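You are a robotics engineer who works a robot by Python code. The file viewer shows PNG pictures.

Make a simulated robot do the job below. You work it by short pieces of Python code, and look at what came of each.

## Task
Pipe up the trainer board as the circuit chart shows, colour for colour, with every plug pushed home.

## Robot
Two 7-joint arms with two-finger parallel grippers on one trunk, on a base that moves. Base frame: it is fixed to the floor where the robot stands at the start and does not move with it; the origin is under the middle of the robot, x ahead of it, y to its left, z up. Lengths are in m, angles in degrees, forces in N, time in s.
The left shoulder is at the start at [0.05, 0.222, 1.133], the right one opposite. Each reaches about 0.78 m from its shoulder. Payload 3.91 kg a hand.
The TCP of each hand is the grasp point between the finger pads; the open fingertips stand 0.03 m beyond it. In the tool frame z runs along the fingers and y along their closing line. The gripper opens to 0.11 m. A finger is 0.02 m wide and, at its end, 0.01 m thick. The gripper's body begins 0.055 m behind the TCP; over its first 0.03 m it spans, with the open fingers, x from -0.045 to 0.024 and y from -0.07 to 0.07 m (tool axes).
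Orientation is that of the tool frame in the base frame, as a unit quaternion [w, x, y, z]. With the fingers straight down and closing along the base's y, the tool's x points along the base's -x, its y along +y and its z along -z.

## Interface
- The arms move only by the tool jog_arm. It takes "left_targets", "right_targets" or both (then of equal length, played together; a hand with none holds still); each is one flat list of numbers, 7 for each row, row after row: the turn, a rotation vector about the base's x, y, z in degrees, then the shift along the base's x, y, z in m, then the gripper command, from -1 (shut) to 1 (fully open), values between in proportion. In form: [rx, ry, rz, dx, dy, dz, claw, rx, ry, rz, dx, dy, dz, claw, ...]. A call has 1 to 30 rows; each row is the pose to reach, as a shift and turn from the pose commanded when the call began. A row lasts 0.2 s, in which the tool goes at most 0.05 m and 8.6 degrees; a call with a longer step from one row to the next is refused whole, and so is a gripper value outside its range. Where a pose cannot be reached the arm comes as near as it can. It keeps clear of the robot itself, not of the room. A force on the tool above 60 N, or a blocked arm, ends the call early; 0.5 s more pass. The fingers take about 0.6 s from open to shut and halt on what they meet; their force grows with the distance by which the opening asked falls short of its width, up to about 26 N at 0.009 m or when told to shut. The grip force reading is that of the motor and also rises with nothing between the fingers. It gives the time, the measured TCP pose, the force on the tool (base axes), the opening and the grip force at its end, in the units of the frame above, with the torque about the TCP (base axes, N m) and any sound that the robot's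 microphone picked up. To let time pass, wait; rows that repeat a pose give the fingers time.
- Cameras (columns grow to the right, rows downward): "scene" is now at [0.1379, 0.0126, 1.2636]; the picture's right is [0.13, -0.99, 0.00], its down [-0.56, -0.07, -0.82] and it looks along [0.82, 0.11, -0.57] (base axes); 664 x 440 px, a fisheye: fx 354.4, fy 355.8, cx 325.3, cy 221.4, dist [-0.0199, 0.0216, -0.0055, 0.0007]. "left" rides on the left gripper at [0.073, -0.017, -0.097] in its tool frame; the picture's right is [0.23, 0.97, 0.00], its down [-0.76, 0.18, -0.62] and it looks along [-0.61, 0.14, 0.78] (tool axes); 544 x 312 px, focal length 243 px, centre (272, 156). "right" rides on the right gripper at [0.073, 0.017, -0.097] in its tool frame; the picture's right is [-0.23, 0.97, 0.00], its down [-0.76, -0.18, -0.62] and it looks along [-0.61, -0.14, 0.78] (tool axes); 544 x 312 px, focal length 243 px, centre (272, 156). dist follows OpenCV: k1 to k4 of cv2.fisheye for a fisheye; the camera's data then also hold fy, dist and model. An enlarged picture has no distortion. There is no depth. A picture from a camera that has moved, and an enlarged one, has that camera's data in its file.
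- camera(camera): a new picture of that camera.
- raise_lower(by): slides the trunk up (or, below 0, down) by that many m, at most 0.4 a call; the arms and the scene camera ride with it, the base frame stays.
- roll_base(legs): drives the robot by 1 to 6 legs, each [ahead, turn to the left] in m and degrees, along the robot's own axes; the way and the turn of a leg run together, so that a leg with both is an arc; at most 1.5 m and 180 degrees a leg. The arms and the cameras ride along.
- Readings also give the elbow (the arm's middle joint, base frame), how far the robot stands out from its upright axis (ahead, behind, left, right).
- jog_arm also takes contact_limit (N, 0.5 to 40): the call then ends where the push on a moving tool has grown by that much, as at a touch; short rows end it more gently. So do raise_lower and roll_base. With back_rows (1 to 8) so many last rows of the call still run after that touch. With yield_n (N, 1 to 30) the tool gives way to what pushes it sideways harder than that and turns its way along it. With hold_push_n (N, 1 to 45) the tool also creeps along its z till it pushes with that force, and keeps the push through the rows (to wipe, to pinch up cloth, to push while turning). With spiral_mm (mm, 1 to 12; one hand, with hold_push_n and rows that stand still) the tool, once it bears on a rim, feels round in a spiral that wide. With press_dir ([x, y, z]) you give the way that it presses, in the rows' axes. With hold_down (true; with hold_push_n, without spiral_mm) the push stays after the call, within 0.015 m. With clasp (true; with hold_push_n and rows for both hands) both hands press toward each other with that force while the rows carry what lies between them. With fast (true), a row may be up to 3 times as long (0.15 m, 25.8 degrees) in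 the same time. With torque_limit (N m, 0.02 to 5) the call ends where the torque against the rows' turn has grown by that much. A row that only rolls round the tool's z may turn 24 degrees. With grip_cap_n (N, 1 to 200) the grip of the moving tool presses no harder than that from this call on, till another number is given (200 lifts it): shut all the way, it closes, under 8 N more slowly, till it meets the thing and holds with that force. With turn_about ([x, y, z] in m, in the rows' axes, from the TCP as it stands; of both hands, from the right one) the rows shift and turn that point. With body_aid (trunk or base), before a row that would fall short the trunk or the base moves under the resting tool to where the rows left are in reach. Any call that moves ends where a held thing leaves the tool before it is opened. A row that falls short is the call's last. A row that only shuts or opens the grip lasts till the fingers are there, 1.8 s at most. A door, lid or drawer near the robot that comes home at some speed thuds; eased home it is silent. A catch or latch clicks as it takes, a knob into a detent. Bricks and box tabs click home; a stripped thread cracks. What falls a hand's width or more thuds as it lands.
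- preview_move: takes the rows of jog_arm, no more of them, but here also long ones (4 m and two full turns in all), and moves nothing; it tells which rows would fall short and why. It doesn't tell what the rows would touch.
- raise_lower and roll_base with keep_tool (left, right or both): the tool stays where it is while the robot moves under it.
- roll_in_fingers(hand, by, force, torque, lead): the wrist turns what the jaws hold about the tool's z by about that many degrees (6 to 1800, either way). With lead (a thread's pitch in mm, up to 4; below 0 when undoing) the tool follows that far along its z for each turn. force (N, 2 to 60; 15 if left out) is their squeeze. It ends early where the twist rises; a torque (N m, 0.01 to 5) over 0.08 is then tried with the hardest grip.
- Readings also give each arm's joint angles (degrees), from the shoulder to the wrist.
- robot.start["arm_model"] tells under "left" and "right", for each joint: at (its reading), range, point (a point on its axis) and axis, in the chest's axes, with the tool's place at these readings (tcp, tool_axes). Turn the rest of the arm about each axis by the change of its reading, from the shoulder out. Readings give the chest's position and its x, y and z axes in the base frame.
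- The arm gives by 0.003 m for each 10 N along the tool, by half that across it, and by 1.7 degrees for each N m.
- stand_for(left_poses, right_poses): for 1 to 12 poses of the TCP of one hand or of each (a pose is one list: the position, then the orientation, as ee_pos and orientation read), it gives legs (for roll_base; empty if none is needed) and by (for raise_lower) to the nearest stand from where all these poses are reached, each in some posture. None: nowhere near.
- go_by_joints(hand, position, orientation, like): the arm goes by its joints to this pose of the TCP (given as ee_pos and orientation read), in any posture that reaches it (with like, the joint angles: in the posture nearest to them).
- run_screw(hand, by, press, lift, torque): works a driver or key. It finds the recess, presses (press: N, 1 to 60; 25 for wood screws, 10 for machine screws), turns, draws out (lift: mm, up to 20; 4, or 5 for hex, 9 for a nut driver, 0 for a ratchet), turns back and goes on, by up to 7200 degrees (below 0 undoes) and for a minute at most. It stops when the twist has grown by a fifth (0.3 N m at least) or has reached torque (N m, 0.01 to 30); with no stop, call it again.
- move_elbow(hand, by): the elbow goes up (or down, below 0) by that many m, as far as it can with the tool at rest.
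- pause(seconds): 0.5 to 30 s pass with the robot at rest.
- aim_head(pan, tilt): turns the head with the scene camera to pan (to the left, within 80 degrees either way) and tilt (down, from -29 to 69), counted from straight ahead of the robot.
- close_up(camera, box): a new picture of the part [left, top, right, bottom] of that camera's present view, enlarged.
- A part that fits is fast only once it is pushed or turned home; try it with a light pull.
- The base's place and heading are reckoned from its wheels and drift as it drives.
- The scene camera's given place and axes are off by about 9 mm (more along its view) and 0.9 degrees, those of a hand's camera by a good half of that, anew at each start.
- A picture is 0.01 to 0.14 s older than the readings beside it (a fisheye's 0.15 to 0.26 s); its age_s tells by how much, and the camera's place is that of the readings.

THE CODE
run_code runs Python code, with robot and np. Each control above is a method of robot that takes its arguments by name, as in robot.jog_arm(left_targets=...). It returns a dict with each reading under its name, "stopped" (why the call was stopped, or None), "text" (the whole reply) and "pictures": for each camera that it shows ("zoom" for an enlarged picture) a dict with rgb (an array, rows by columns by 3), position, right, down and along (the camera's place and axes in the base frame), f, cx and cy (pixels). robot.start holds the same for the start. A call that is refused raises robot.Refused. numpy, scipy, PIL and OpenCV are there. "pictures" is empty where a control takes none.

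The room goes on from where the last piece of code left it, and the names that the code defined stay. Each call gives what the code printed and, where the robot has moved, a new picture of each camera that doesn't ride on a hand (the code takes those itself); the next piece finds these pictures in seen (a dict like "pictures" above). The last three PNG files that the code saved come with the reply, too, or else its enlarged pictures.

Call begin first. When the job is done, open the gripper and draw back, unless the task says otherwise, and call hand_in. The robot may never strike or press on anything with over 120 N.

Request:
begin()

```text
The code runs in /workdir/runs/start0.
time_s: 0.0
left_ee_pos: [0.2891, 0.3506, 1.147]
left_orientation: [0.0, 0.0, 1.0, 0.0]
left_ft_force: [0.4, -0.3, 0.3]
left_moment: [-0.01, 0.01, 0.0]
left_finger_gap: 0.11
left_grasp_force: 0.1
left_joint angles: [13.3, 120.4, 11.7, 117.5, 128.6, -97.0, 29.5]
left_elbow: [0.0354, 0.4776, 1.2871]
right_ee_pos: [0.3409, 0.0287, 1.1625]
right_orientation: [-0.001, 0.0, 1.0, 0.001]
right_ft_force: [0.6, -0.8, -0.4]
right_moment: [-0.01, 0.01, 0.0]
right_finger_gap: 0.11
right_grasp_force: 0.0
right_joint angles: [109.8, 6.6, -69.4, 90.2, -68.7, 111.5, -88.6]
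right_elbow: [0.3281, -0.2367, 1.2412]
trunk travel left (down, up): [-0.375, 0.107]
robot x, y, heading: [0.0006, -0.001, 0.1]
stands out: [0.398, 0.293, 0.551, 0.298]
chest position: [-0.0008, 0.0006, 1.1321]
chest axes: [[1.0, 0.0, 0.0], [0.0, 1.0, 0.0], [0.0, 0.0, 1.0]]
head pan, tilt: [7.4, 34.7]
at 0 s; pictures: scene
```

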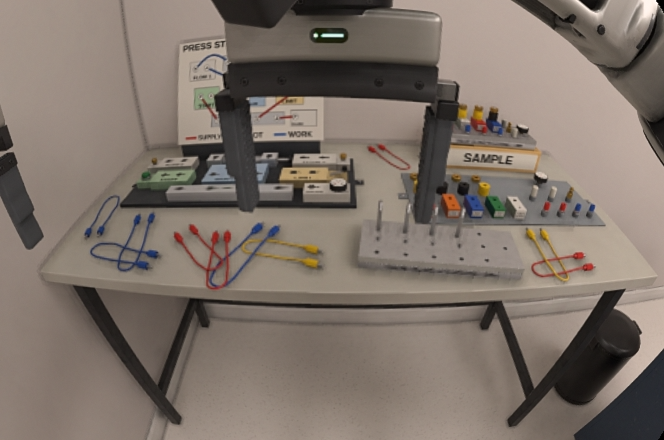

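```python
from PIL import Image
print(robot.start.keys())
print(robot.start['text'])
for k,v in robot.start.items():
    if k not in('pictures','text'): print(k,v)
print({k:v for k,v in robot.start['pictures']['scene'].items() if k!='rgb'})
for c in ['left','right']:
    r=robot.camera(camera=c); Image.fromarray(r['pictures'][c]['rgb']).save(c+'.png')
```

```text
dict_keys(['stopped', 'text', 'time_s', 'left_ee_pos', 'left_orientation', 'left_ft_force', 'left_moment', 'left_finger_gap', 'left_grasp_force', 'left_joint angles', 'left_elbow', 'right_ee_pos', 'right_orientation', 'right_ft_force', 'right_moment', 'right_finger_gap', 'right_grasp_force', 'right_joint angles', 'right_elbow', 'trunk travel left (down, up)', 'robot x, y, heading', 'stands out', 'chest position', 'chest axes', 'head pan, tilt', 'pictures', 'arm_model'])
time_s: 0.0
left_ee_pos: [0.2891, 0.3506, 1.147]
left_orientation: [0.0, 0.0, 1.0, 0.0]
left_ft_force: [0.4, -0.3, 0.3]
left_moment: [-0.01, 0.01, 0.0]
left_finger_gap: 0.11
left_grasp_force: 0.1
left_joint angles: [13.3, 120.4, 11.7, 117.5, 128.6, -97.0, 29.5]
left_elbow: [0.0354, 0.4776, 1.2871]
right_ee_pos: [0.3409, 0.0287, 1.1625]
right_orientation: [-0.001, 0.0, 1.0, 0.001]
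right_ft_force: [0.6, -0.8, -0.4]
right_moment: [-0.01, 0.01, 0.0]
right_finger_gap: 0.11
right_grasp_force: 0.0
right_joint angles: [109.8, 6.6, -69.4, 90.2, -68.7, 111.5, -88.6]
right_elbow: [0.3281, -0.2367, 1.2412]
trunk travel left (down, up): [-0.375, 0.107]
robot x, y, heading: [0.0006, -0.001, 0.1]
stands out: [0.398, 0.293, 0.551, 0.298]
chest position: [-0.0008, 0.0006, 1.1321]
chest axes: [[1.0, 0.0, 0.0], [0.0, 1.0, 0.0], [0.0, 0.0, 1.0]]
head pan, tilt: [7.4, 34.7]
stopped None
time_s 0.0
left_ee_pos [0.2891, 0.3506, 1.147]
left_orientation [0.0, 0.0, 1.0, 0.0]
left_ft_force [0.4, -0.3, 0.3]
left_moment [-0.01, 0.01, 0.0]
left_finger_gap 0.11
left_grasp_force 0.1
left_joint angles [13.3, 120.4, 11.7, 117.5, 128.6, -97.0, 29.5]
left_elbow [0.0354, 0.4776, 1.2871]
right_ee_pos [0.3409, 0.0287, 1.1625]
right_orientation [-0.001, 0.0, 1.0, 0.001]
right_ft_force [0.6, -0.8, -0.4]
right_moment [-0.01, 0.01, 0.0]
right_finger_gap 0.11
right_grasp_force 0.0
right_joint angles [109.8, 6.6, -69.4, 90.2, -68.7, 111.5, -88.6]
right_elbow [0.3281, -0.2367, 1.2412]
trunk travel left (down, up) [-0.375, 0.107]
robot x, y, heading [0.0006, -0.001, 0.1]
stands out [0.398, 0.293, 0.551, 0.298]
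chest position [-0.0008, 0.0006, 1.1321]
chest axes [[1.0, 0.0, 0.0], [0.0, 1.0, 0.0], [0.0, 0.0, 1.0]]
head pan, tilt [7.4, 34.7]
arm_model {'left': {'at': [13.3, 120.45, 11.7, 117.46, 128.64, -97.05, 29.54], 'range': [[-66.0, 170.0], [-23.0, 147.0], [-147.0, 147.0], [2.0, 144.0], [-164.0, 164.0], [-115.0, 115.0], [-172.0, 172.0]], 'point': [[0.05, 0.1578, 0.0], [0.05, 0.2222, 0.0], [0.0396, 0.2992, 0.044], [0.0336, 0.4767, 0.1547], [0.1195, 0.4461, 0.1784], [0.2886, 0.3503, 0.2026], [0.2887, 0.3503, 0.1476]], 'axis': [[0.0, -1.0, 0.0], [0.9732, 0.0, 0.23], [0.1166, -0.8621, -0.4932], [0.3915, 0.4962, -0.7749], [-0.8636, 0.4888, -0.1234], [-0.4925, -0.8703, -0.0003], [-0.0007, 0.0, 1.0]], 'slides': [False, False, False, False, False, False, False], 'tcp': [0.2888, 0.3503, 0.0126], 'tool_axes': [[-1.0, -0.0006, -0.0007], [-0.0006, 1.0, 0.0], [0.0007, 0.0, -1.0]]}, 'right': {'at': [109.82, 6.57, -69.38, 90.21, -68.7, 111.47, -88.65], 'range': [[-66.0, 170.0], [-23.0, 147.0], [-147.0, 147.0], [2.0, 144.0], [-164.0, 164.0], [-115.0, 115.0], [-172.0, 172.0]], 'point': [[0.05, -0.1578, 0.0], [0.05, -0.2222, 0.0], [0.1334, -0.2325, 0.0301], [0.3278, -0.2377, 0.1076], [0.3444, -0.1542, 0.1481], [0.3401, 0.028, 0.2199], [0.3401, 0.028, 0.1649]], 'axis': [[0.0, -1.0, 0.0], [0.3391, 0.0, -0.9408], [0.9346, -0.1144, 0.3368], [-0.3553, -0.3498, 0.8668], [-0.022, 0.9302, 0.3664], [-0.9997, -0.0236, -0.0002], [0.0001, 0.0004, -1.0]], 'slides': [False, False, False, False, False, False, False], 'tcp': [0.3401, 0.0281, 0.0299], 'tool_axes': [[-1.0, 0.0, -0.0001], [0.0, 1.0, 0.0004], [0.0001, 0.0004, -1.0]]}}
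{'position': array([0.1379, 0.0126, 1.2636]), 'right': array([ 0.128 , -0.9918,  0.    ]), 'down': array([-0.5643, -0.0729, -0.8223]), 'along': array([ 0.8156,  0.1053, -0.569 ]), 'f': 354.4, 'cx': 325.3, 'cy': 221.4, 'fy': 355.8, 'dist': array([-0.0199,  0.0216, -0.0055,  0.0007]), 'model': 'fisheye', 'age_s': 0.175}
at 0 s; pictures: left.png, right.png
```

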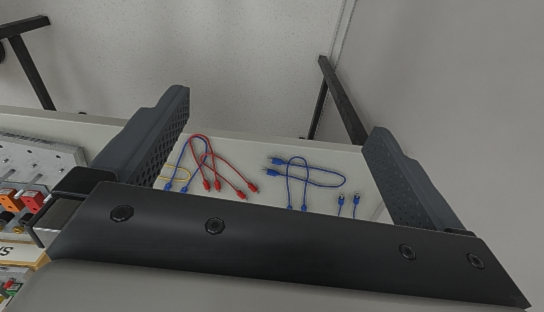

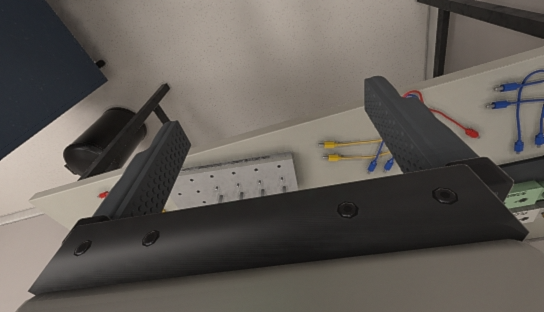

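```python
from scipy.spatial.transform import Rotation as Rot
import cv2, time
S={}
def upd(r):
    for k,v in r.items():
        if k not in('pictures','text'): S[k]=v
    return r
upd(robot.start)
def pos(h): return np.array(S[h+'_ee_pos'])
def ori(h):
    w,x,y,z=S[h+'_orientation']; return Rot.from_quat([x,y,z,w])
rows=[]
for i in range(1,9): rows+=[0,0,0,-0.04*i/8,-0.36*i/8,0,1]
r=upd(robot.jog_arm(right_targets=rows)); print(r['text'])
r=upd(robot.aim_head(pan=20,tilt=35)); print(r['text'])
```

```text
time_s: 2.3
left_ee_pos: [0.2892, 0.3507, 1.1469]
left_orientation: [0.0, 0.0, 1.0, 0.0]
left_ft_force: [-0.3, 0.5, 0.5]
left_moment: [-0.01, 0.0, 0.02]
left_finger_gap: 0.11
left_grasp_force: 0.1
left_joint angles: [13.3, 120.5, 11.8, 117.4, 128.7, -97.1, 29.5]
left_elbow: [0.033, 0.4772, 1.2885]
right_ee_pos: [0.302, -0.3331, 1.1626]
right_orientation: [-0.001, -0.001, 1.0, 0.002]
right_ft_force: [-0.2, 0.2, -0.3]
right_moment: [0.0, 0.02, 0.04]
right_finger_gap: 0.11
right_grasp_force: 0.0
right_joint angles: [149.8, 73.2, -111.3, 114.0, -58.6, 115.7, -135.1]
right_elbow: [0.1073, -0.503, 1.2198]
right joints allow a turn about the tool's z of: [310.0, -30.0]
trunk travel left (down, up): [-0.375, 0.107]
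robot x, y, heading: [0.0006, -0.001, 0.1]
stands out: [0.35, 0.293, 0.55, 0.568]
chest position: [0.0003, 0.0, 1.1328]
chest axes: [[1.0, 0.0, -0.0001], [0.0, 1.0, -0.0001], [0.0001, 0.0001, 1.0]]
head pan, tilt: [7.4, 34.7]
time_s: 3.5
left_ee_pos: [0.2891, 0.3506, 1.147]
left_orientation: [0.0, 0.0, 1.0, 0.0]
left_ft_force: [0.5, -0.2, 1.3]
left_moment: [0.0, 0.03, -0.01]
left_finger_gap: 0.11
left_grasp_force: 0.1
left_joint angles: [13.3, 120.5, 11.8, 117.4, 128.7, -97.1, 29.5]
left_elbow: [0.033, 0.4772, 1.2885]
right_ee_pos: [0.3021, -0.333, 1.1627]
right_orientation: [-0.001, 0.0, 1.0, 0.001]
right_ft_force: [0.9, -0.5, -0.2]
right_moment: [-0.01, -0.03, 0.03]
right_finger_gap: 0.11
right_grasp_force: 0.1
right_joint angles: [149.7, 73.1, -111.3, 114.1, -58.6, 115.7, -134.9]
right_elbow: [0.11, -0.5019, 1.2192]
trunk travel left (down, up): [-0.375, 0.107]
robot x, y, heading: [0.0006, -0.001, 0.1]
stands out: [0.35, 0.293, 0.55, 0.568]
chest position: [0.0002, -0.0001, 1.1328]
chest axes: [[1.0, 0.0, 0.0], [0.0, 1.0, 0.0], [0.0, 0.0, 1.0]]
head pan, tilt: [20.0, 35.0]
at 3 s; pictures: scene
```

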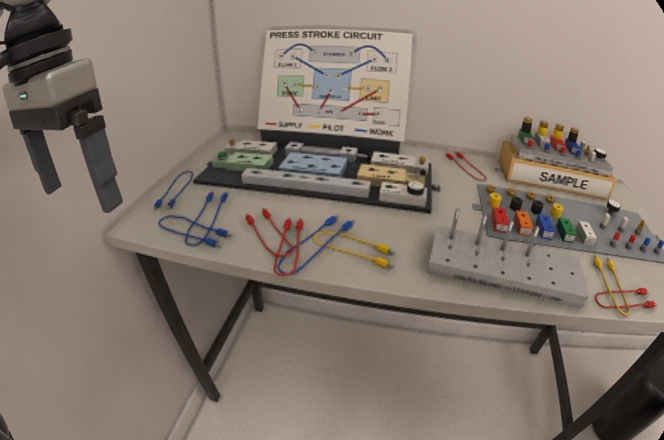

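```python
def zoom(cam,box,name):
    r=robot.close_up(camera=cam,box=box); p=r['pictures']['zoom']; Image.fromarray(p['rgb']).save(name+'.png'); return p
z1=zoom('scene',[250,20,425,145],'chart'); z2=zoom('scene',[185,110,445,230],'board'); z3=zoom('scene',[140,160,410,290],'hoses')
print({k:v for k,v in z1.items() if k!='rgb'}, z1['rgb'].shape)
```

```text
{'position': array([0.1326, 0.0336, 1.2623]), 'right': array([ 0.3414, -0.9399,  0.    ]), 'down': array([-0.5395, -0.196 , -0.8189]), 'along': array([ 0.7697,  0.2796, -0.574 ]), 'f': 1160.2, 'cx': 283.4, 'cy': 841.4, 'age_s': 0.18} (664, 664, 3)
at 3 s; pictures: chart.png, board.png, hoses.png
```

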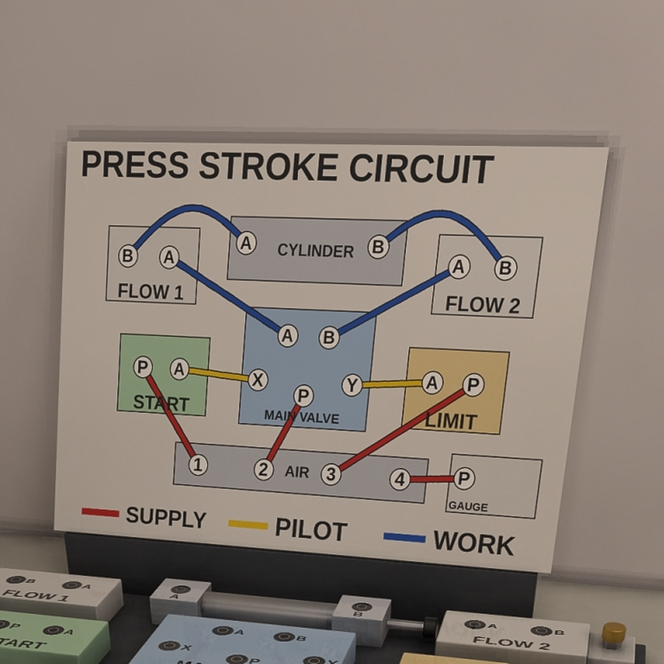

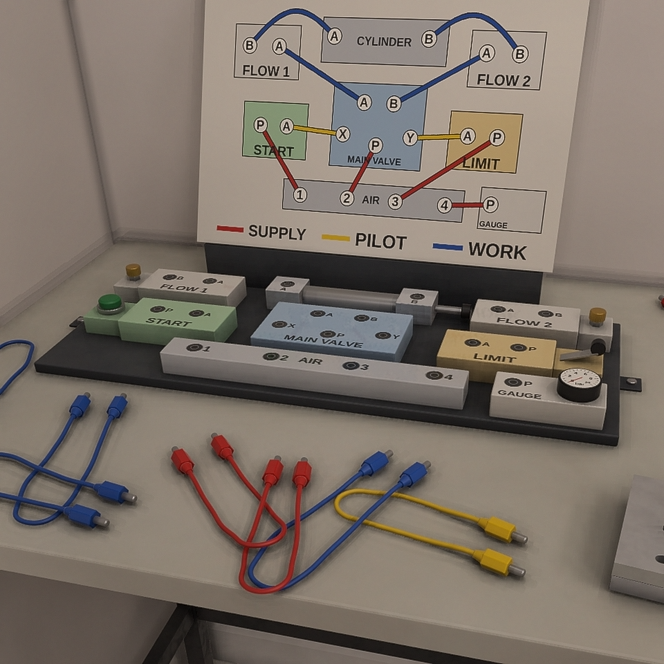

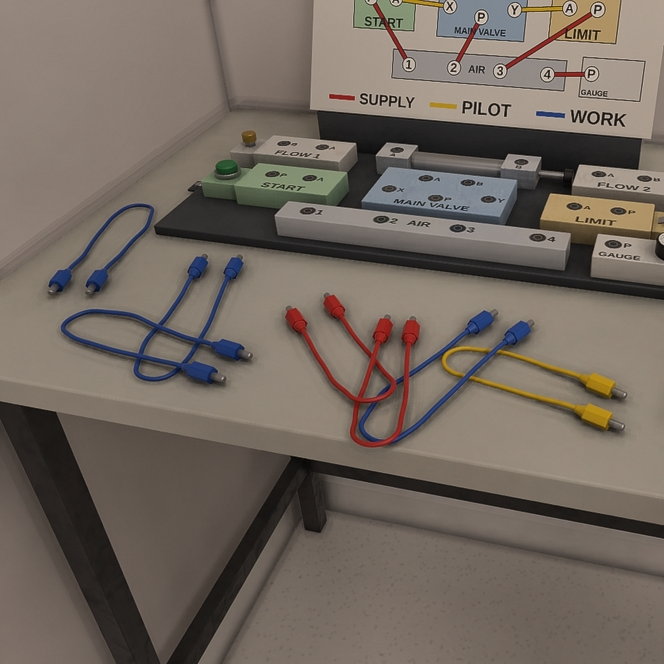

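```python
P0=seen['scene']
r=upd(robot.aim_head(pan=-12,tilt=35))
P1=robot.camera(camera='scene')['pictures']['scene']
z4=zoom('scene',[220,80,460,240],'a'); z5=zoom('scene',[330,180,520,320],'b')
```

```text
at 5 s; pictures: scene, a.png, b.png
```

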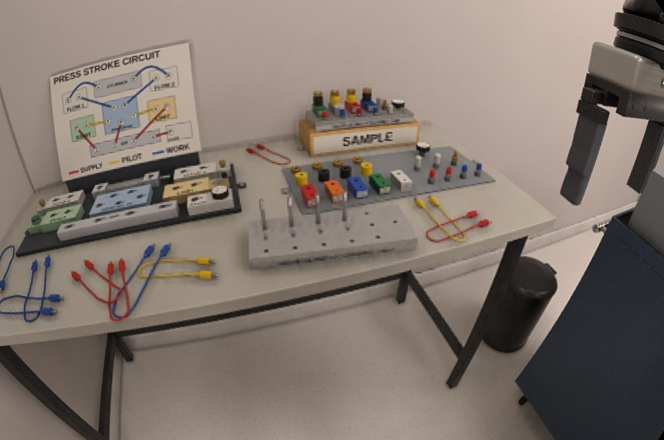

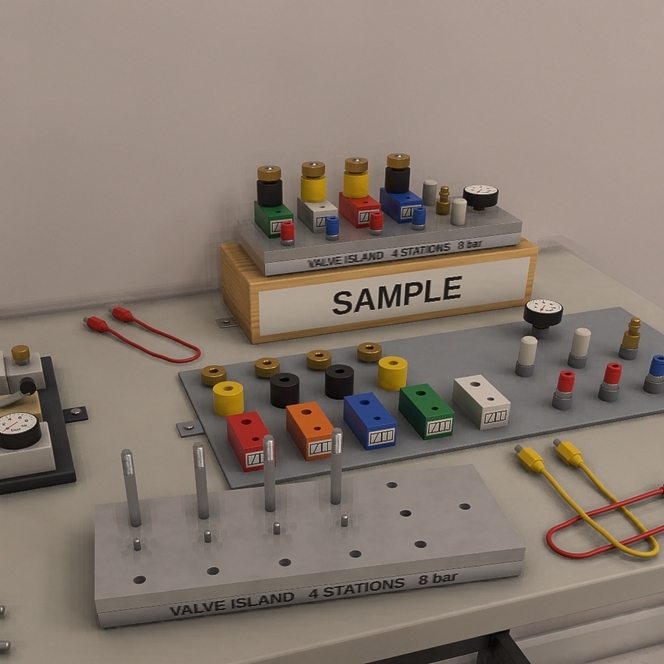

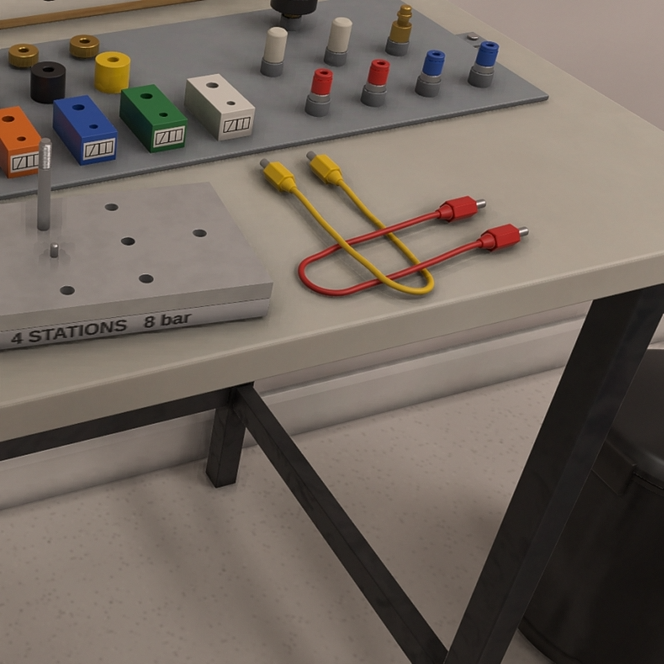

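```python
def ray(p,u,v):
    if p.get('model')=='fisheye':
        K=np.array([[p['f'],0,p['cx']],[0,p['fy'],p['cy']],[0,0,1]])
        x,y=cv2.fisheye.undistortPoints(np.array([[[u,v]]],float),K,np.array(p['dist']))[0,0]
    else:
        x=(u-p['cx'])/p['f']; y=(v-p['cy'])/p.get('fy',p['f'])
    d=x*np.array(p['right'])+y*np.array(p['down'])+np.array(p['along'])
    return np.array(p['position']),d/np.linalg.norm(d)
def onz(p,u,v,z):
    o,d=ray(p,u,v); return o+d*(z-o[2])/d[2]
def proj(p,X):
    X=np.atleast_2d(X)-p['position']; c=np.stack([X@p['right'],X@p['down'],X@p['along']],1)
    if p.get('model')=='fisheye':
        K=np.array([[p['f'],0,p['cx']],[0,p['fy'],p['cy']],[0,0,1]])
        return cv2.fisheye.projectPoints(c[None],np.zeros(3),np.zeros(3),K,np.array(p['dist']))[0][0]
    return np.stack([p['cx']+p['f']*c[:,0]/c[:,2],p['cy']+p.get('fy',p['f'])*c[:,1]/c[:,2]],1)
def tri(obs):
    A=np.zeros((3,3));b=np.zeros(3);R=[]
    for p,u,v in obs:
        o,d=ray(p,u,v);M=np.eye(3)-np.outer(d,d);A+=M;b+=M@o;R.append((o,M))
    X=np.linalg.solve(A,b); return X,[round(float(np.linalg.norm(M@(X-o))),4) for o,M in R]
np.set_printoptions(precision=4,suppress=True,linewidth=160)
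zl=zoom('left',[150,100,390,220],'a')
print({k:v for k,v in zl.items() if k!='rgb'}, zl['rgb'].shape)
```

```text
{'position': array([0.2162, 0.3323, 1.2424]), 'right': array([-0.2281,  0.9736,  0.0001]), 'down': array([0.7608, 0.1781, 0.6241]), 'along': array([ 0.6077,  0.1425, -0.7813]), 'f': 549.9, 'cx': 276.5, 'cy': 146.9, 'age_s': 0.041} (312, 544, 3)
at 5 s; pictures: a.png
```

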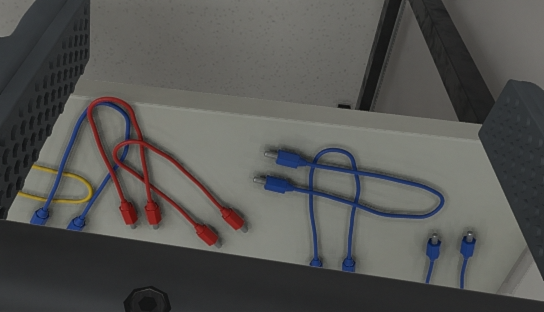

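```python
for a,b in [((267,153),(225,380)),((255,178),(252,356)),((246,229),(288,307)),((219,246),(326,294)),((434,236),(88,291)),((471,232),(51,291))]:
    print(tri([(zl,*a),(z3,*b)]))
```

```text
(array([0.5416, 0.3976, 0.843 ]), [0.0045, 0.0045])
(array([0.5748, 0.3928, 0.8445]), [0.0052, 0.0052])
(array([0.644 , 0.3977, 0.8493]), [0.0059, 0.0059])
(array([0.6751, 0.3745, 0.8502]), [0.0054, 0.0054])
(array([0.6081, 0.5946, 0.8475]), [0.004, 0.004])
(array([0.599 , 0.6333, 0.8433]), [0.0052, 0.0052])
at 5 s; pictures: none, as the robot has not moved
```

```python
socks={'F1B':(170,277),'F1A':(211,281),'CA':(288,284),'CB':(417,295),'F2A':(499,309),'F2B':(546,314),'SP':(157,309),'SA':(197,313),'MX':(279,324),'MA':(318,313),'MB':(362,318),'MP':(328,334),'MY':(383,335),'LA':(473,342),'LP':(515,347),'A1':(195,347),'A2':(271,356),'A3':(351,365),'A4':(434,375),'GP':(513,382)}
for k,v in socks.items(): print(k,onz(z2,*v,0.88))
print('board',[onz(z2,*v,0.85) for v in [(36,366),(617,437),(620,326)]])
print('chart base',[onz(z2,*v,0.85) for v in [(204,275),(540,303)]])
print('table',[onz(P0,*v,0.84) for v in [(105,235),(225,128)]],[onz(P1,*v,0.84) for v in [(556,217),(447,120),(0,333)]])
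for n,p,v in [('red back',z4,(85,320)),('red back',z4,(112,311)),('red back loop',z4,(195,358)),('y',z5,(263,161)),('y',z5,(309,154)),('r',z5,(485,203)),('r',z5,(528,231)),('ym',z3,(626,395)),('ym',z3,(623,428)),('bm',z3,(496,313)),('bm',z3,(532,323))]:
    print(n,onz(p,*v,0.847))
r=upd(robot.aim_head(pan=60,tilt=35)); Image.fromarray(robot.camera(camera='scene')['pictures']['scene']['rgb']).save('a.png')
r=upd(robot.aim_head(pan=-70,tilt=40)); 
```

```text
F1B [0.9304 0.5638 0.88  ]
F1A [0.9362 0.5124 0.88  ]
CA [0.9589 0.424  0.88  ]
CB [0.98  0.274 0.88 ]
F2A [0.9745 0.1788 0.88  ]
F2B [0.9792 0.1283 0.88  ]
SP [0.8468 0.5305 0.88  ]
SA [0.8526 0.4843 0.88  ]
MX [0.858  0.3893 0.88  ]
MA [0.8974 0.361  0.88  ]
MB [0.9018 0.3119 0.88  ]
MP [0.8537 0.3318 0.88  ]
MY [0.8709 0.2776 0.88  ]
LA [0.887  0.1866 0.88  ]
LP [0.8906 0.1443 0.88  ]
A1 [0.7808 0.4465 0.88  ]
A2 [0.7893 0.3665 0.88  ]
A3 [0.7988 0.2859 0.88  ]
A4 [0.807 0.205 0.88 ]
GP [0.8192 0.1319 0.88  ]
board [array([0.737 , 0.6131, 0.85  ]), array([0.8049, 0.0306, 0.85  ]), array([1.0423, 0.0513, 0.85  ])]
chart base [array([1.0136, 0.5678, 0.85  ]), array([1.0742, 0.1477, 0.85  ])]
table [array([0.4782, 0.6902, 0.84  ]), array([1.127 , 0.7817, 0.84  ])] [array([ 0.6251, -0.7126,  0.84  ]), array([ 1.3089, -0.7623,  0.84  ]), array([0.4968, 0.5267, 0.84  ])]
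red back [1.1308 0.0105 0.847 ]
red back [ 1.1512 -0.0215  0.847 ]
red back loop [ 1.0037 -0.1025  0.847 ]
y [ 0.7617 -0.3645  0.847 ]
y [ 0.764  -0.4026  0.847 ]
r [ 0.6764 -0.4936  0.847 ]
r [ 0.6396 -0.5021  0.847 ]
ym [0.6377 0.0812 0.847 ]
ym [0.5981 0.076  0.847 ]
bm [0.7131 0.2162 0.847 ]
bm [0.709  0.1804 0.847 ]
at 9 s; pictures: scene, a.png
```

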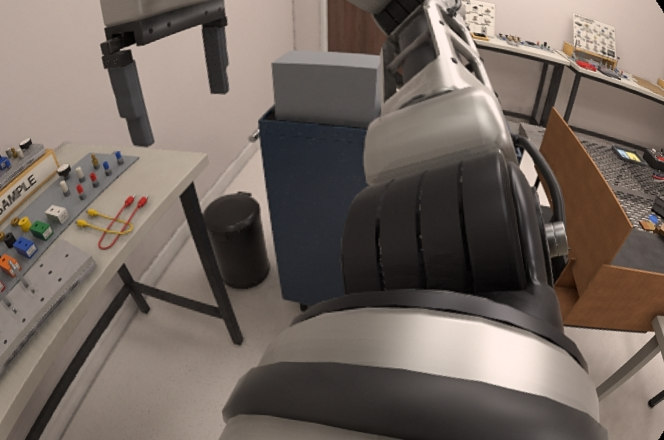

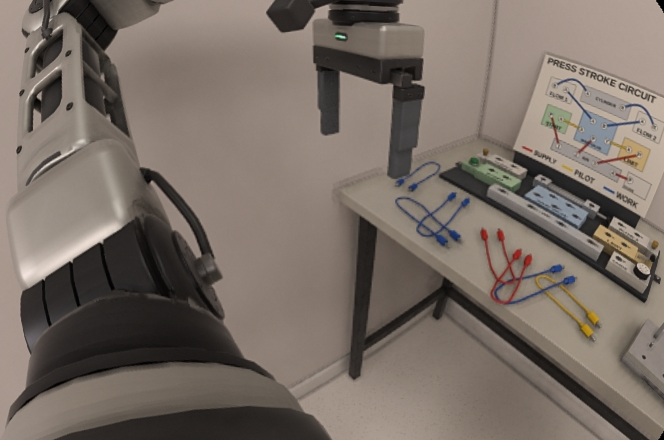

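```python
Pr=seen['scene']
print('cab',[onz(Pr,*v,0.0) for v in [(304,310),(283,300),(238,343)]])
r=upd(robot.aim_head(pan=45,tilt=50)); Pl=robot.camera(camera='scene')['pictures']['scene']
za=zoom('scene',[150,100,480,430],'a')
```

```text
cab [array([ 0.4663, -0.9023,  0.    ]), array([ 0.5742, -0.9195,  0.    ]), array([ 0.6547, -0.6444,  0.    ])]
at 12 s; pictures: scene, a.png
```

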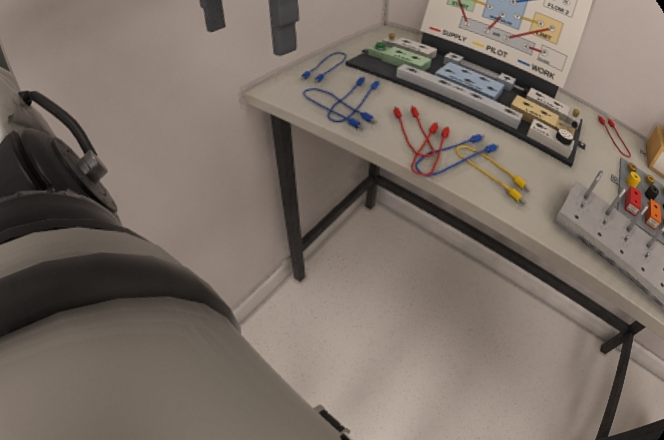

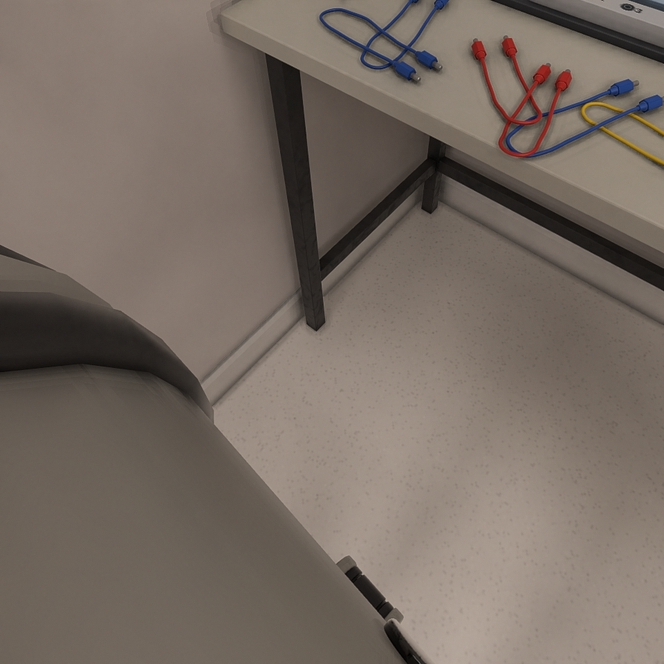

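```python
n=np.array([np.cos(np.radians(6)),np.sin(np.radians(6)),0]); l=np.array([-n[1],n[0],0])
for nm,v in [('skirt',(218,413)),('skirt',(300,322)),('skirt2',(415,208)),('legFL',(317,330)),('legBL',(430,213)),('back skirt',(655,325)),('wheel?',(345,562)),('wheel?',(398,618))]:
    X=onz(za,*v,0); print(nm,X,X@n,X@l)
for v in [(241,95),(384,22)]:
    X=onz(Pl,*v,0.84); print(X,X@n,X@l)
```

```text
skirt [0.2408 0.6385 0.    ] 0.3061881914068351 0.6098472223008418
skirt [0.5262 0.6848 0.    ] 0.5948734428137931 0.6260226375260967
skirt2 [1.021  0.7353 0.    ] 1.0922657135524818 0.6245303117230497
legFL [0.5408 0.6378 0.    ] 0.6044813851383198 0.5777368551642175
legBL [1.037  0.6913 0.    ] 1.1035885353402235 0.5790817759040368
back skirt [1.1458 0.0508 0.    ] 1.144857149577509 -0.06924301069462192
wheel? [0.2367 0.2274 0.    ] 0.25920038012134095 0.20137356115081909
wheel? [0.2422 0.0958 0.    ] 0.25092421353637306 0.06996726781837688
[0.4671 0.6992 0.84  ] 0.5375835034953983 0.6465226352792596
[1.1424 0.8018 0.84  ] 1.2199119061089914 0.6780023077295452
at 12 s; pictures: none, as the robot has not moved
```

```python
AM=robot.start['arm_model']
def fk_chest(h,q):
    m=AM[h]; R=np.eye(3); t=np.zeros(3); pts=[]; axs=[]
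    for i in range(7):
        p=np.array(m['point'][i]); a=np.array(m['axis'][i]); a=a/np.linalg.norm(a)
        pts.append(R@p+t); axs.append(R@a)
        th=np.radians(q[i]-m['at'][i]); K=np.array([[0,-a[2],a[1]],[a[2],0,-a[0]],[-a[1],a[0],0]])
        Ri=np.eye(3)+np.sin(th)*K+(1-np.cos(th))*K@K
        t=R@(p-Ri@p)+t; R=R@Ri
    return R@np.array(m['tcp'])+t, R@np.array(m['tool_axes']).T, np.array(pts), np.array(axs)
def chest(): return np.array(S['chest position']), np.array(S['chest axes']).T
def fk(h,q,ch=None):
    c,C=ch if ch is not None else chest(); p,R,pts,ax=fk_chest(h,q); return c+C@p,C@R,c+pts@C.T
for h in ['left','right']:
    p,R,pts=fk(h,S[h+'_joint angles']); print(p,pos(h),np.degrees((Rot.from_matrix(R)*ori(h).inv()).as_rotvec())); print(pts)
    print(fk_chest(h,[0]*7))
r=upd(robot.aim_head(pan=0,tilt=69))
```

```text
[0.289  0.3501 1.1461] [0.2891 0.3506 1.147 ] [ 0.0096 -0.0832 -0.0044]
[[0.0502 0.1577 1.1328]
 [0.0502 0.2221 1.1328]
 [0.0398 0.2991 1.1769]
 [0.0337 0.4764 1.2877]
 [0.1196 0.4458 1.3116]
 [0.2887 0.3501 1.3361]
 [0.2888 0.3501 1.2811]]
(array([ 0.0501,  0.2221, -0.7755]), array([[-1.    , -0.    , -0.    ],
       [-0.    ,  1.    ,  0.0001],
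       [ 0.    ,  0.0001, -1.    ]]), array([[ 0.05  ,  0.1578,  0.    ],
       [ 0.05  ,  0.2222,  0.    ],
       [ 0.05  ,  0.2222, -0.0893],
       [ 0.07  ,  0.2222, -0.2976],
       [ 0.05  ,  0.2221, -0.3897],
       [ 0.0501,  0.222 , -0.5855],
       [ 0.0501,  0.2221, -0.6405]]), array([[ 0.    , -1.    ,  0.    ],
       [ 1.    ,  0.    , -0.0001],
       [ 0.0001,  0.    ,  1.    ],
       [-0.    , -1.    ,  0.0001],
       [-0.    , -0.    ,  1.    ],
       [ 0.    , -1.    , -0.    ],
       [ 0.    , -0.0001,  1.    ]]))
[ 0.3011 -0.3331  1.1632] [ 0.3021 -0.333   1.1627] [-0.0959 -0.0187 -0.0239]
[[ 0.0502 -0.1579  1.1328]
 [ 0.0502 -0.2223  1.1328]
 [ 0.0632 -0.3077  1.1552]
 [ 0.1091 -0.5017  1.2192]
 [ 0.1767 -0.4581  1.2684]
 [ 0.3015 -0.3332  1.3532]
 [ 0.3014 -0.3332  1.2982]]
(array([ 0.05  , -0.2223, -0.7757]), array([[-1.    ,  0.    , -0.0001],
       [ 0.    ,  1.    , -0.0002],
       [ 0.0001, -0.0002, -1.    ]]), array([[ 0.05  , -0.1578,  0.    ],
       [ 0.05  , -0.2222,  0.    ],
       [ 0.05  , -0.2223, -0.0893],
       [ 0.0701, -0.2222, -0.2976],
       [ 0.0501, -0.2222, -0.3898],
       [ 0.0501, -0.2223, -0.5857],
       [ 0.0501, -0.2223, -0.6407]]), array([[ 0.    , -1.    ,  0.    ],
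       [-1.    ,  0.    , -0.    ],
       [-0.    ,  0.    , -1.    ],
       [ 0.    , -1.    ,  0.0001],
       [-0.0001, -0.0001, -1.    ],
       [-0.    , -1.    ,  0.0002],
       [-0.0001, -0.0002, -1.    ]]))
at 13 s; pictures: scene
```

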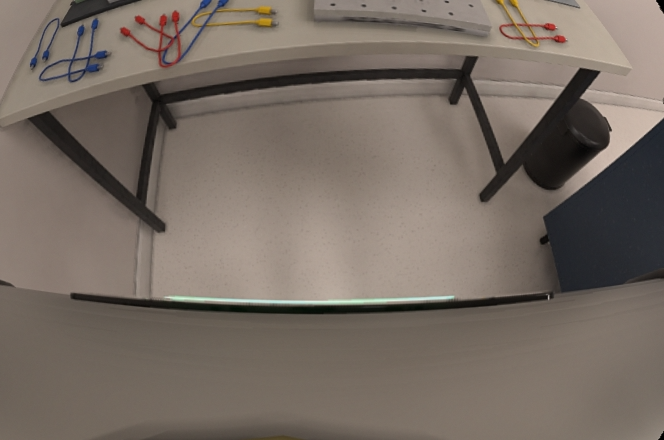

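```python
CL={'left':1.0,'right':1.0}
def claw(w): return float(np.clip(w/0.11*2-1,-1,1))
def mkrows(dp,rv,c,step=0.03,rstep=7.0,nmin=1):
    N=int(max(nmin,np.ceil(np.linalg.norm(dp)/step),np.ceil(np.linalg.norm(rv)/rstep)))
    return [list(np.array(rv)*i/N)+list(np.array(dp)*i/N)+[c] for i in range(1,N+1)]
def flat(rows): return [float(x) for r in rows for x in r]
def brief(h):
    return f"{h} p={pos(h)} q={S[h+'_joint angles']} elbow={S[h+'_elbow']} F={S[h+'_ft_force']} gap={S[h+'_finger_gap']} gf={S[h+'_grasp_force']}"
def extra(r):
    skip=('time_s','left_','right_','trunk travel','robot x','stands out','chest ','head pan','left joints allow','right joints allow')
    return [x for x in r['text'].split('\n') if not x.startswith(skip)]
def jog(h,rows,**kw):
    r=upd(robot.jog_arm(**{h+'_targets':flat(rows)},**kw)); CL[h]=rows[-1][6]
    e=extra(r)
    if e or r['stopped']: print('  !',r['stopped'],e)
    return r
def rel(h,dp=(0,0,0),rv=(0,0,0),c=None,step=0.03,rstep=7.0,hold=0,**kw):
    c=CL[h] if c is None else c
    dp=np.array(dp,float); rv=np.array(rv,float)
    N=len(mkrows(dp,rv,c,step,rstep)); k=int(np.ceil((N+hold)/29))
    for j in range(k):
        rows=mkrows(dp/k,rv/k,c,step,rstep)
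        if j==k-1: rows+= [rows[-1]]*hold
        r=jog(h,rows,**kw)
        if r['stopped']: break
    return r
def delta(h,p,R):
    dp=np.zeros(3) if p is None else np.array(p)-pos(h)
    rv=np.zeros(3) if R is None else np.degrees((R*ori(h).inv()).as_rotvec())
    return dp,rv
def move(h,p=None,R=None,c=None,**kw):
    dp,rv=delta(h,p,R); return rel(h,dp,rv,c,**kw)
def prev(h,dp,rv):
    rows=mkrows(np.array(dp,float),np.array(rv,float),CL[h],0.05,8.5)
    if len(rows)>30: rows=mkrows(np.array(dp,float),np.array(rv,float),CL[h],9,999,30)
    r=robot.preview_move(**{h+'_targets':flat(rows)}); return r['text']
def snap(c,name=None):
    p=robot.camera(camera=c)['pictures'][c]
    if name: Image.fromarray(p['rgb']).save(name+'.png')
    return p
print(prev('right',[0.05,-0.05,-0.1],[0,0,-240]))
```

```text
every row is in reach
at 13 s; pictures: scene
```

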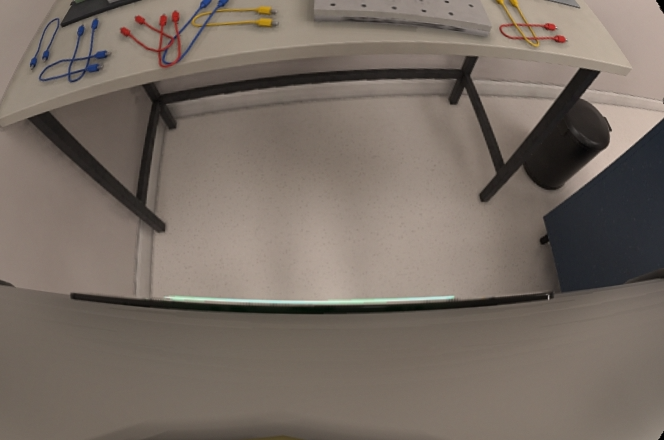

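```python
r=rel('right',[0.05,-0.05,-0.1],[0,0,-240]); print(brief('right'))
Pb=snap('right','a')
r=upd(robot.aim_head(pan=-45,tilt=25))
```

```text
right p=[ 0.3514 -0.3812  1.0623] q=[141.8, 79.6, -123.8, 112.3, -75.4, 102.7, 92.0] elbow=[0.1033, -0.5141, 1.1841] F=[0.0, 0.5, 0.3] gap=0.11 gf=0.0
at 22 s; pictures: scene, a.png
```

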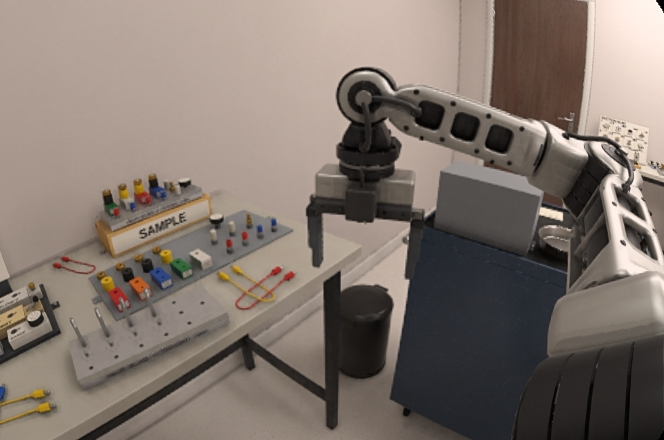

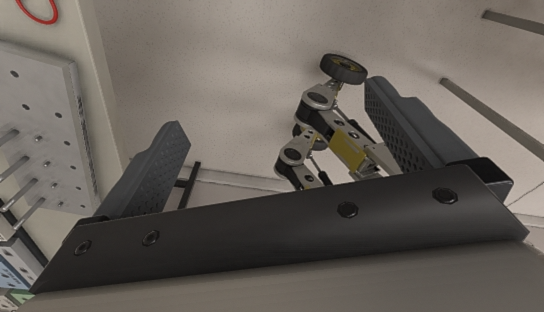

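```python
R=ori('right'); look=R.apply([-1,0,0]); print(look)
ax=np.cross([0,0,-1],look)
print(prev('right',[-0.03,-0.05,-0.22],ax*30))
r=rel('right',[-0.03,-0.05,-0.22],ax*30); print(brief('right'))
Pb2=snap('right','a')
```

```text
[-0.4985  0.8669  0.001 ]
every row is in reach
right p=[ 0.319  -0.4305  0.8406] q=[105.4, 82.4, -130.8, 88.8, -60.0, 79.7, 56.4] elbow=[0.1052, -0.5103, 1.1295] F=[0.2, -0.3, -0.1] gap=0.11 gf=0.0
at 27 s; pictures: scene, a.png
```

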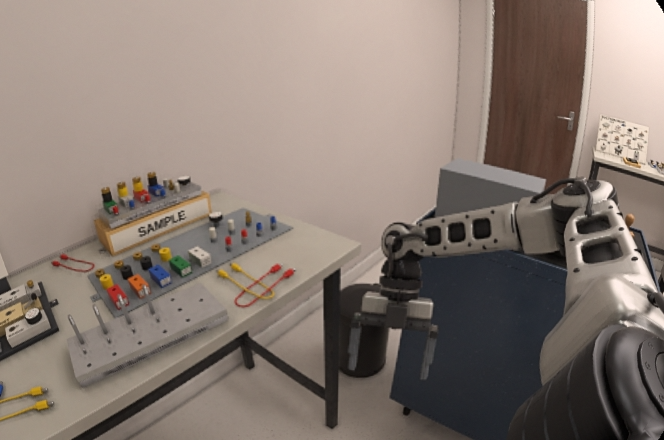

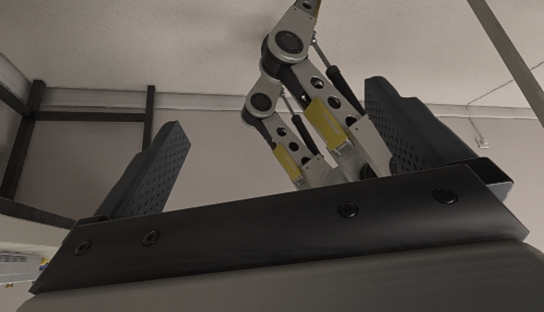

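```python
print(prev('right',[0,0,0.0],ax*35))
r=rel('right',[0,0,0.0],ax*35); print(brief('right'))
Pb3=snap('right')
im=Pb3['rgb'].copy()
for x in [0,0.1,0.15,0.2,0.25]:
    for z in [0.5,0.6,0.7,0.8,0.84,0.9]:
        u,v=proj(Pb3,[x,0,z])[0]; cv2.circle(im,(int(u),int(v)),2,(255,0,0) if z!=0.84 else (0,255,0),-1)
Image.fromarray(im).resize((1088,624)).save('a.png')
```

```text
every row is in reach
right p=[ 0.321  -0.4329  0.8422] q=[82.5, 64.1, -129.1, 52.5, -23.2, 107.5, 32.0] elbow=[0.1927, -0.483, 1.0896] F=[0.9, 0.6, 0.8] gap=0.11 gf=0.0
at 28 s; pictures: scene, a.png
```

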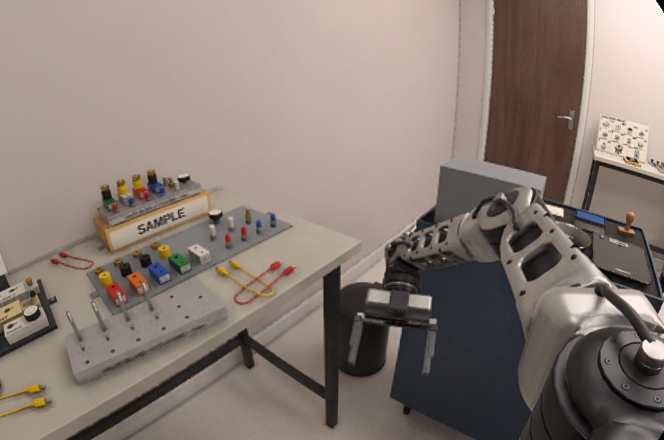

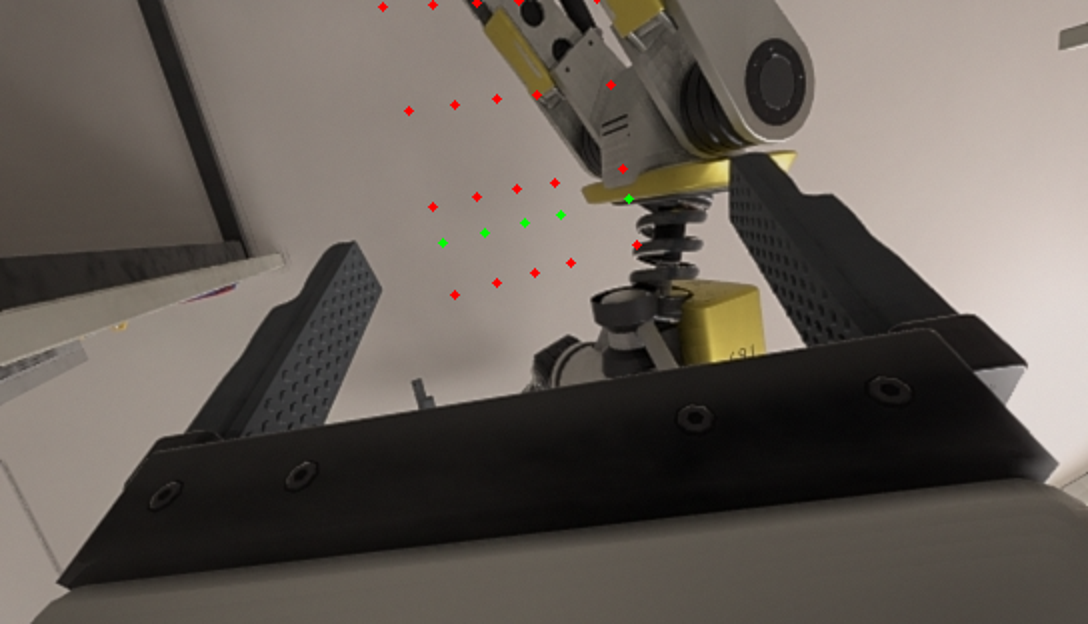

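```python
r=rel('right',[0,0,0.0],-ax*35); r=rel('right',[0.03,0.13,0.25],-ax*30); r=rel('right',[0,0,0],[0,0,240]); print(brief('right'))
def Rtool(psi,t,cam):
    # psi: azimuth that fingers lean to, t: tilt from vertical, cam 'lo' or 'up'
    ps,t=np.radians(psi),np.radians(t); e=np.array([np.cos(ps),np.sin(ps),0]); Z=np.array([0,0,1.])
    z=np.sin(t)*e-np.cos(t)*Z; x=np.cos(t)*e+np.sin(t)*Z
    if cam=='lo': x=-x
    return Rot.from_matrix(np.stack([x,np.cross(z,x),z],1))
def ik(h,p,R,q0,ch=None,it=60,pref=None):
    c,C=ch if ch is not None else chest(); pt=C.T@(np.array(p)-c); Rt=C.T@R.as_matrix()
    lim=np.array(AM[h]['range']); q=np.array(q0,float)
    for k in range(it):
        pp,RR,pts,axs=fk_chest(h,q)
        e=np.r_[pt-pp,0.25*Rot.from_matrix(Rt@RR.T).as_rotvec()]
        if np.linalg.norm(e)<2e-4 and (pref is None or k>15): break
        J=np.vstack([np.cross(axs,pp-pts).T,0.25*axs.T])
        free=np.ones(7,bool)
        for _ in range(3):
            Jf=J*free; Ji=Jf.T@np.linalg.inv(Jf@Jf.T+1e-4*np.eye(6)); dq=Ji@e
            if pref is not None and k<=15: dq+=(np.diag(free*1.0)-Ji@Jf)@np.radians(pref-q)*0.2
            bad=((q<=lim[:,0]+2.01)&(dq<0))|((q>=lim[:,1]-2.01)&(dq>0))
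            if not bad.any(): break
            free&=~bad
        dq=np.degrees(dq); dq*=min(1,20/max(1e-9,np.abs(dq).max()))
        q=np.clip(q+dq,lim[:,0]+2,lim[:,1]-2)
    return q,np.linalg.norm(e)
def sols(h,p,R,ch=None,N=25,seed=0):
    rg=np.random.default_rng(seed); lim=np.array(AM[h]['range']); out=[]
    for i in range(N):
        q,e=ik(h,p,R,lim[:,0]+(lim[:,1]-lim[:,0])*rg.uniform(0.15,0.85,7),ch)
        if e<1e-3:
            out.append((float(np.minimum(q-lim[:,0],lim[:,1]-q).min()),q,fk(h,q,ch)[2][3]))
    return sorted(out,key=lambda x:-x[0])
r=upd(robot.aim_head(pan=10,tilt=40))
r=upd(robot.roll_base(legs=[[0.1,6.0],[0.1,0]])); print(r['text'])
```

```text
right p=[ 0.3503 -0.3033  1.0935] q=[115.8, 68.5, -85.5, 113.5, -68.9, 111.8, -130.7] elbow=[0.1635, -0.4894, 1.1695] F=[-0.2, 0.0, -0.2] gap=0.11 gf=0.0
time_s: 43.7
left_ee_pos: [0.4527, 0.3957, 1.1454]
left_orientation: [-0.001, -0.055, 0.999, -0.001]
left_ft_force: [-0.1, -0.3, 0.2]
left_moment: [0.01, 0.0, 0.02]
left_finger_gap: 0.11
left_grasp_force: 0.0
left_joint angles: [12.7, 122.6, 14.0, 114.4, 131.0, -99.1, 28.3]
left_elbow: [0.1844, 0.4869, 1.2753]
right_ee_pos: [0.5852, -0.2474, 1.0914]
right_orientation: [0.0, -0.056, 0.998, -0.001]
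right_ft_force: [-0.9, 0.1, 0.5]
right_moment: [0.02, -0.04, 0.0]
right_finger_gap: 0.11
right_grasp_force: 0.0
right_joint angles: [115.8, 68.4, -85.5, 113.5, -68.9, 111.8, -130.6]
right_elbow: [0.4167, -0.4543, 1.171]
trunk travel left (down, up): [-0.354, 0.128]
robot x, y, heading: [0.2014, 0.0152, 6.4]
stands out: [0.399, 0.293, 0.544, 0.555]
chest position: [0.2028, 0.0159, 1.1114]
chest axes: [[0.9941, 0.1085, -0.0004], [-0.1085, 0.9941, 0.0], [0.0004, 0.0, 1.0]]
head pan, tilt: [10.0, 40.1]
at 44 s; pictures: scene
```

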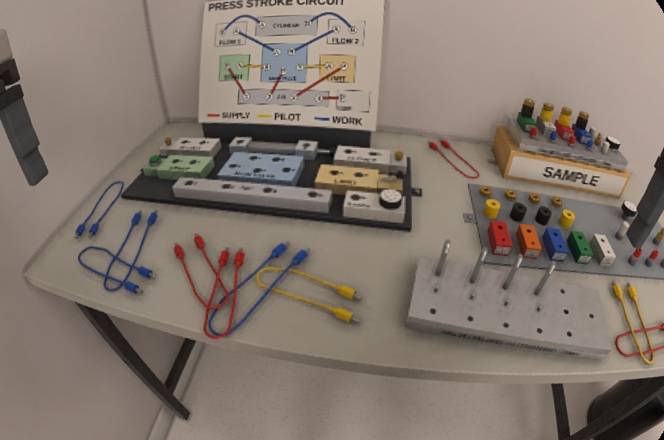

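```python
r=upd(robot.raise_lower(by=0.09)); print(S['chest position'])
for h,p,psi,t in [('left',[0.66,0.35,1.05],0,15),('left',[0.66,0.25,0.92],-30,32),('right',[0.66,0.12,1.05],20,15),('right',[0.66,0.1,0.92],50,32)]:
    print(h,p,psi,t)
    for m,q,e in sols(h,p,Rtool(psi,t,'lo'))[:25:3]: print('  ',round(m),q.round(),e.round(2))
zz=zoom('scene',[320,275,380,335],'a'); zz2=zoom('scene',[215,140,305,210],'b')
```

```text
[0.2045, 0.0166, 1.2006]
left [0.66, 0.35, 1.05] 0 15
   29 [  99.   60.  -96.  103.  -94.   79. -143.] [0.37 0.51 1.23]
   14 [-46. 133.  36. 103. 106. -55.  35.] [0.37 0.47 1.33]
   6 [  54.   46.  -33.  103.   61. -109.   29.] [0.39 0.47 1.09]
   3 [  51.   43.  -28.  103.   57. -112.   27.] [0.4  0.46 1.07]
   2 [ 135.   47. -145.  103.  -73.   54. -145.] [0.37 0.47 1.34]
left [0.66, 0.25, 0.92] -30 32
   34 [ 28.  41. -33. 110.  49. -76.   4.] [0.33 0.44 1.  ]
   22 [ 18.  18.  -9. 110.  34. -93. -16.] [0.33 0.34 0.94]
   8 [  17.    5.    0.  110. -156.   99.  153.] [0.33 0.28 0.92]
   3 [  21.  -20.   20.  110.    0. -105.  -53.] [0.36 0.16 0.94]
   2 [-62. 145.  25. 110.  51. -14.  67.] [0.44 0.43 1.3 ]
   2 [-64. 142.  29. 110.  57. -17.  58.] [0.43 0.44 1.29]
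right [0.66, 0.12, 1.05] 20 15
   28 [ 107.    5. -105.   87.  -86.   72. -113.] [ 0.56 -0.18  1.29]
   9 [  74.    2.  -64.   87. -123.  106. -121.] [ 0.56 -0.16  1.13]
   4 [ 137.  -15. -143.   87.  -33.   40. -135.] [ 0.47 -0.09  1.4 ]
right [0.66, 0.1, 0.92] 50 32
   34 [  71.   22.  -90.  101. -130.   61. -138.] [ 0.55 -0.26  1.11]
   20 [  52.   18.  -68.  101. -139.   74. -152.] [ 0.52 -0.25  1.03]
   16 [ 23.  -7. -30. 101.  12. -92.  -8.] [ 0.4  -0.14  0.94]
   8 [  40.   12.  -53.  101. -148.   82. -164.] [ 0.48 -0.22  0.98]
   2 [ 115.   -2. -145.  101. -128.   17.  -87.] [ 0.55 -0.15  1.31]
at 45 s; pictures: scene, a.png, b.png
```

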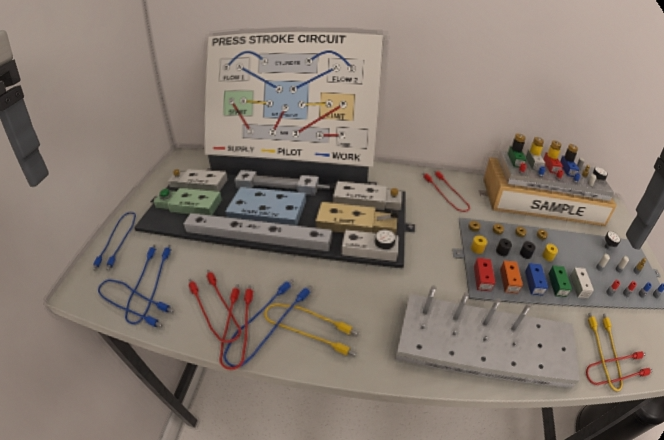

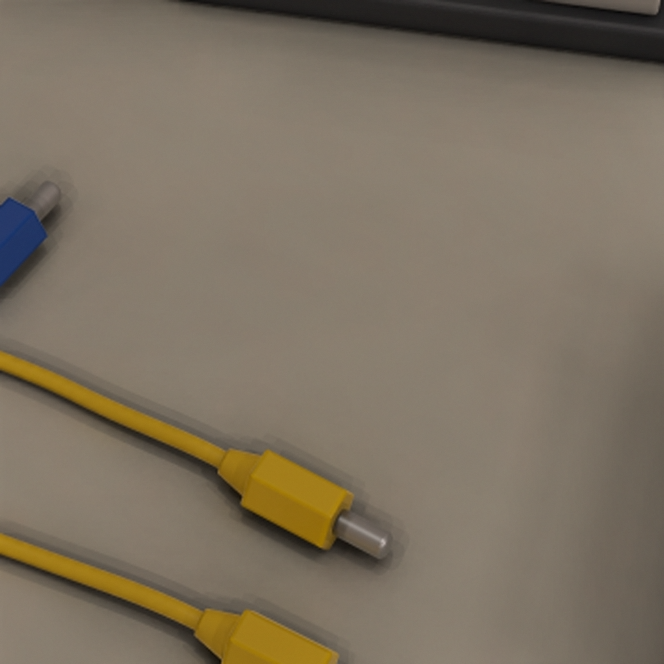

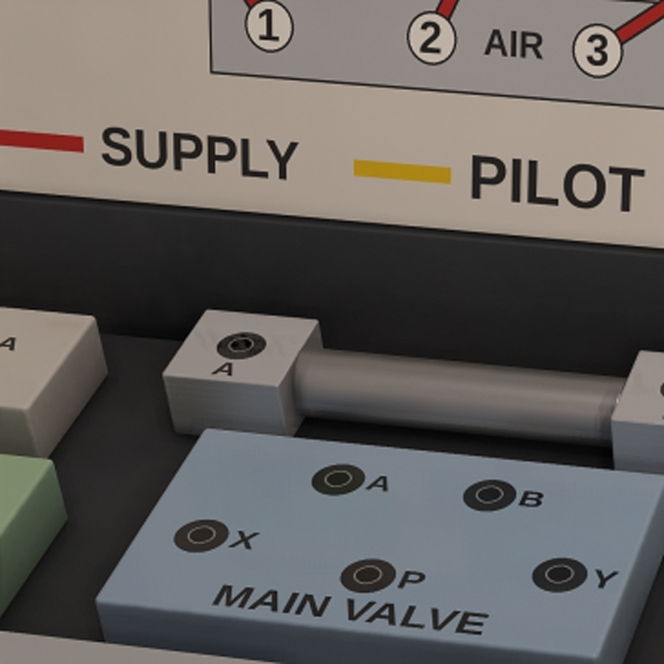

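```python
def quat(R):
    x,y,z,w=R.as_quat(); return [float(w),float(x),float(y),float(z)]
def gbj(h,p,R,like):
    r=upd(robot.go_by_joints(hand=h,position=[float(x) for x in p],orientation=quat(R),like=[float(x) for x in like]))
    e=extra(r)
    if e or r['stopped']: print('  !',r['stopped'],e)
    return r
p=[0.66,-0.05,1.13];R=Rtool(15,35,'lo')
q,e=ik('right',p,R,[71,22,-90,101,50,-61,42]); print(q,e)
try:
    gbj('right',p,R,q)
except robot.Refused as ex: print(ex)
print(brief('right'))
```

```text
[ 89.8068  41.417  -71.5176 123.2994  66.5554 -93.9276  68.6321] 3.5881792687179375e-06
right p=[ 0.6591 -0.0489  1.1297] q=[86.9, 40.8, -69.6, 123.4, 64.6, -95.0, 68.2] elbow=[0.5331, -0.3531, 1.1991] F=[-0.8, 0.8, -0.3] gap=0.11 gf=0.1
at 50 s; pictures: scene
```

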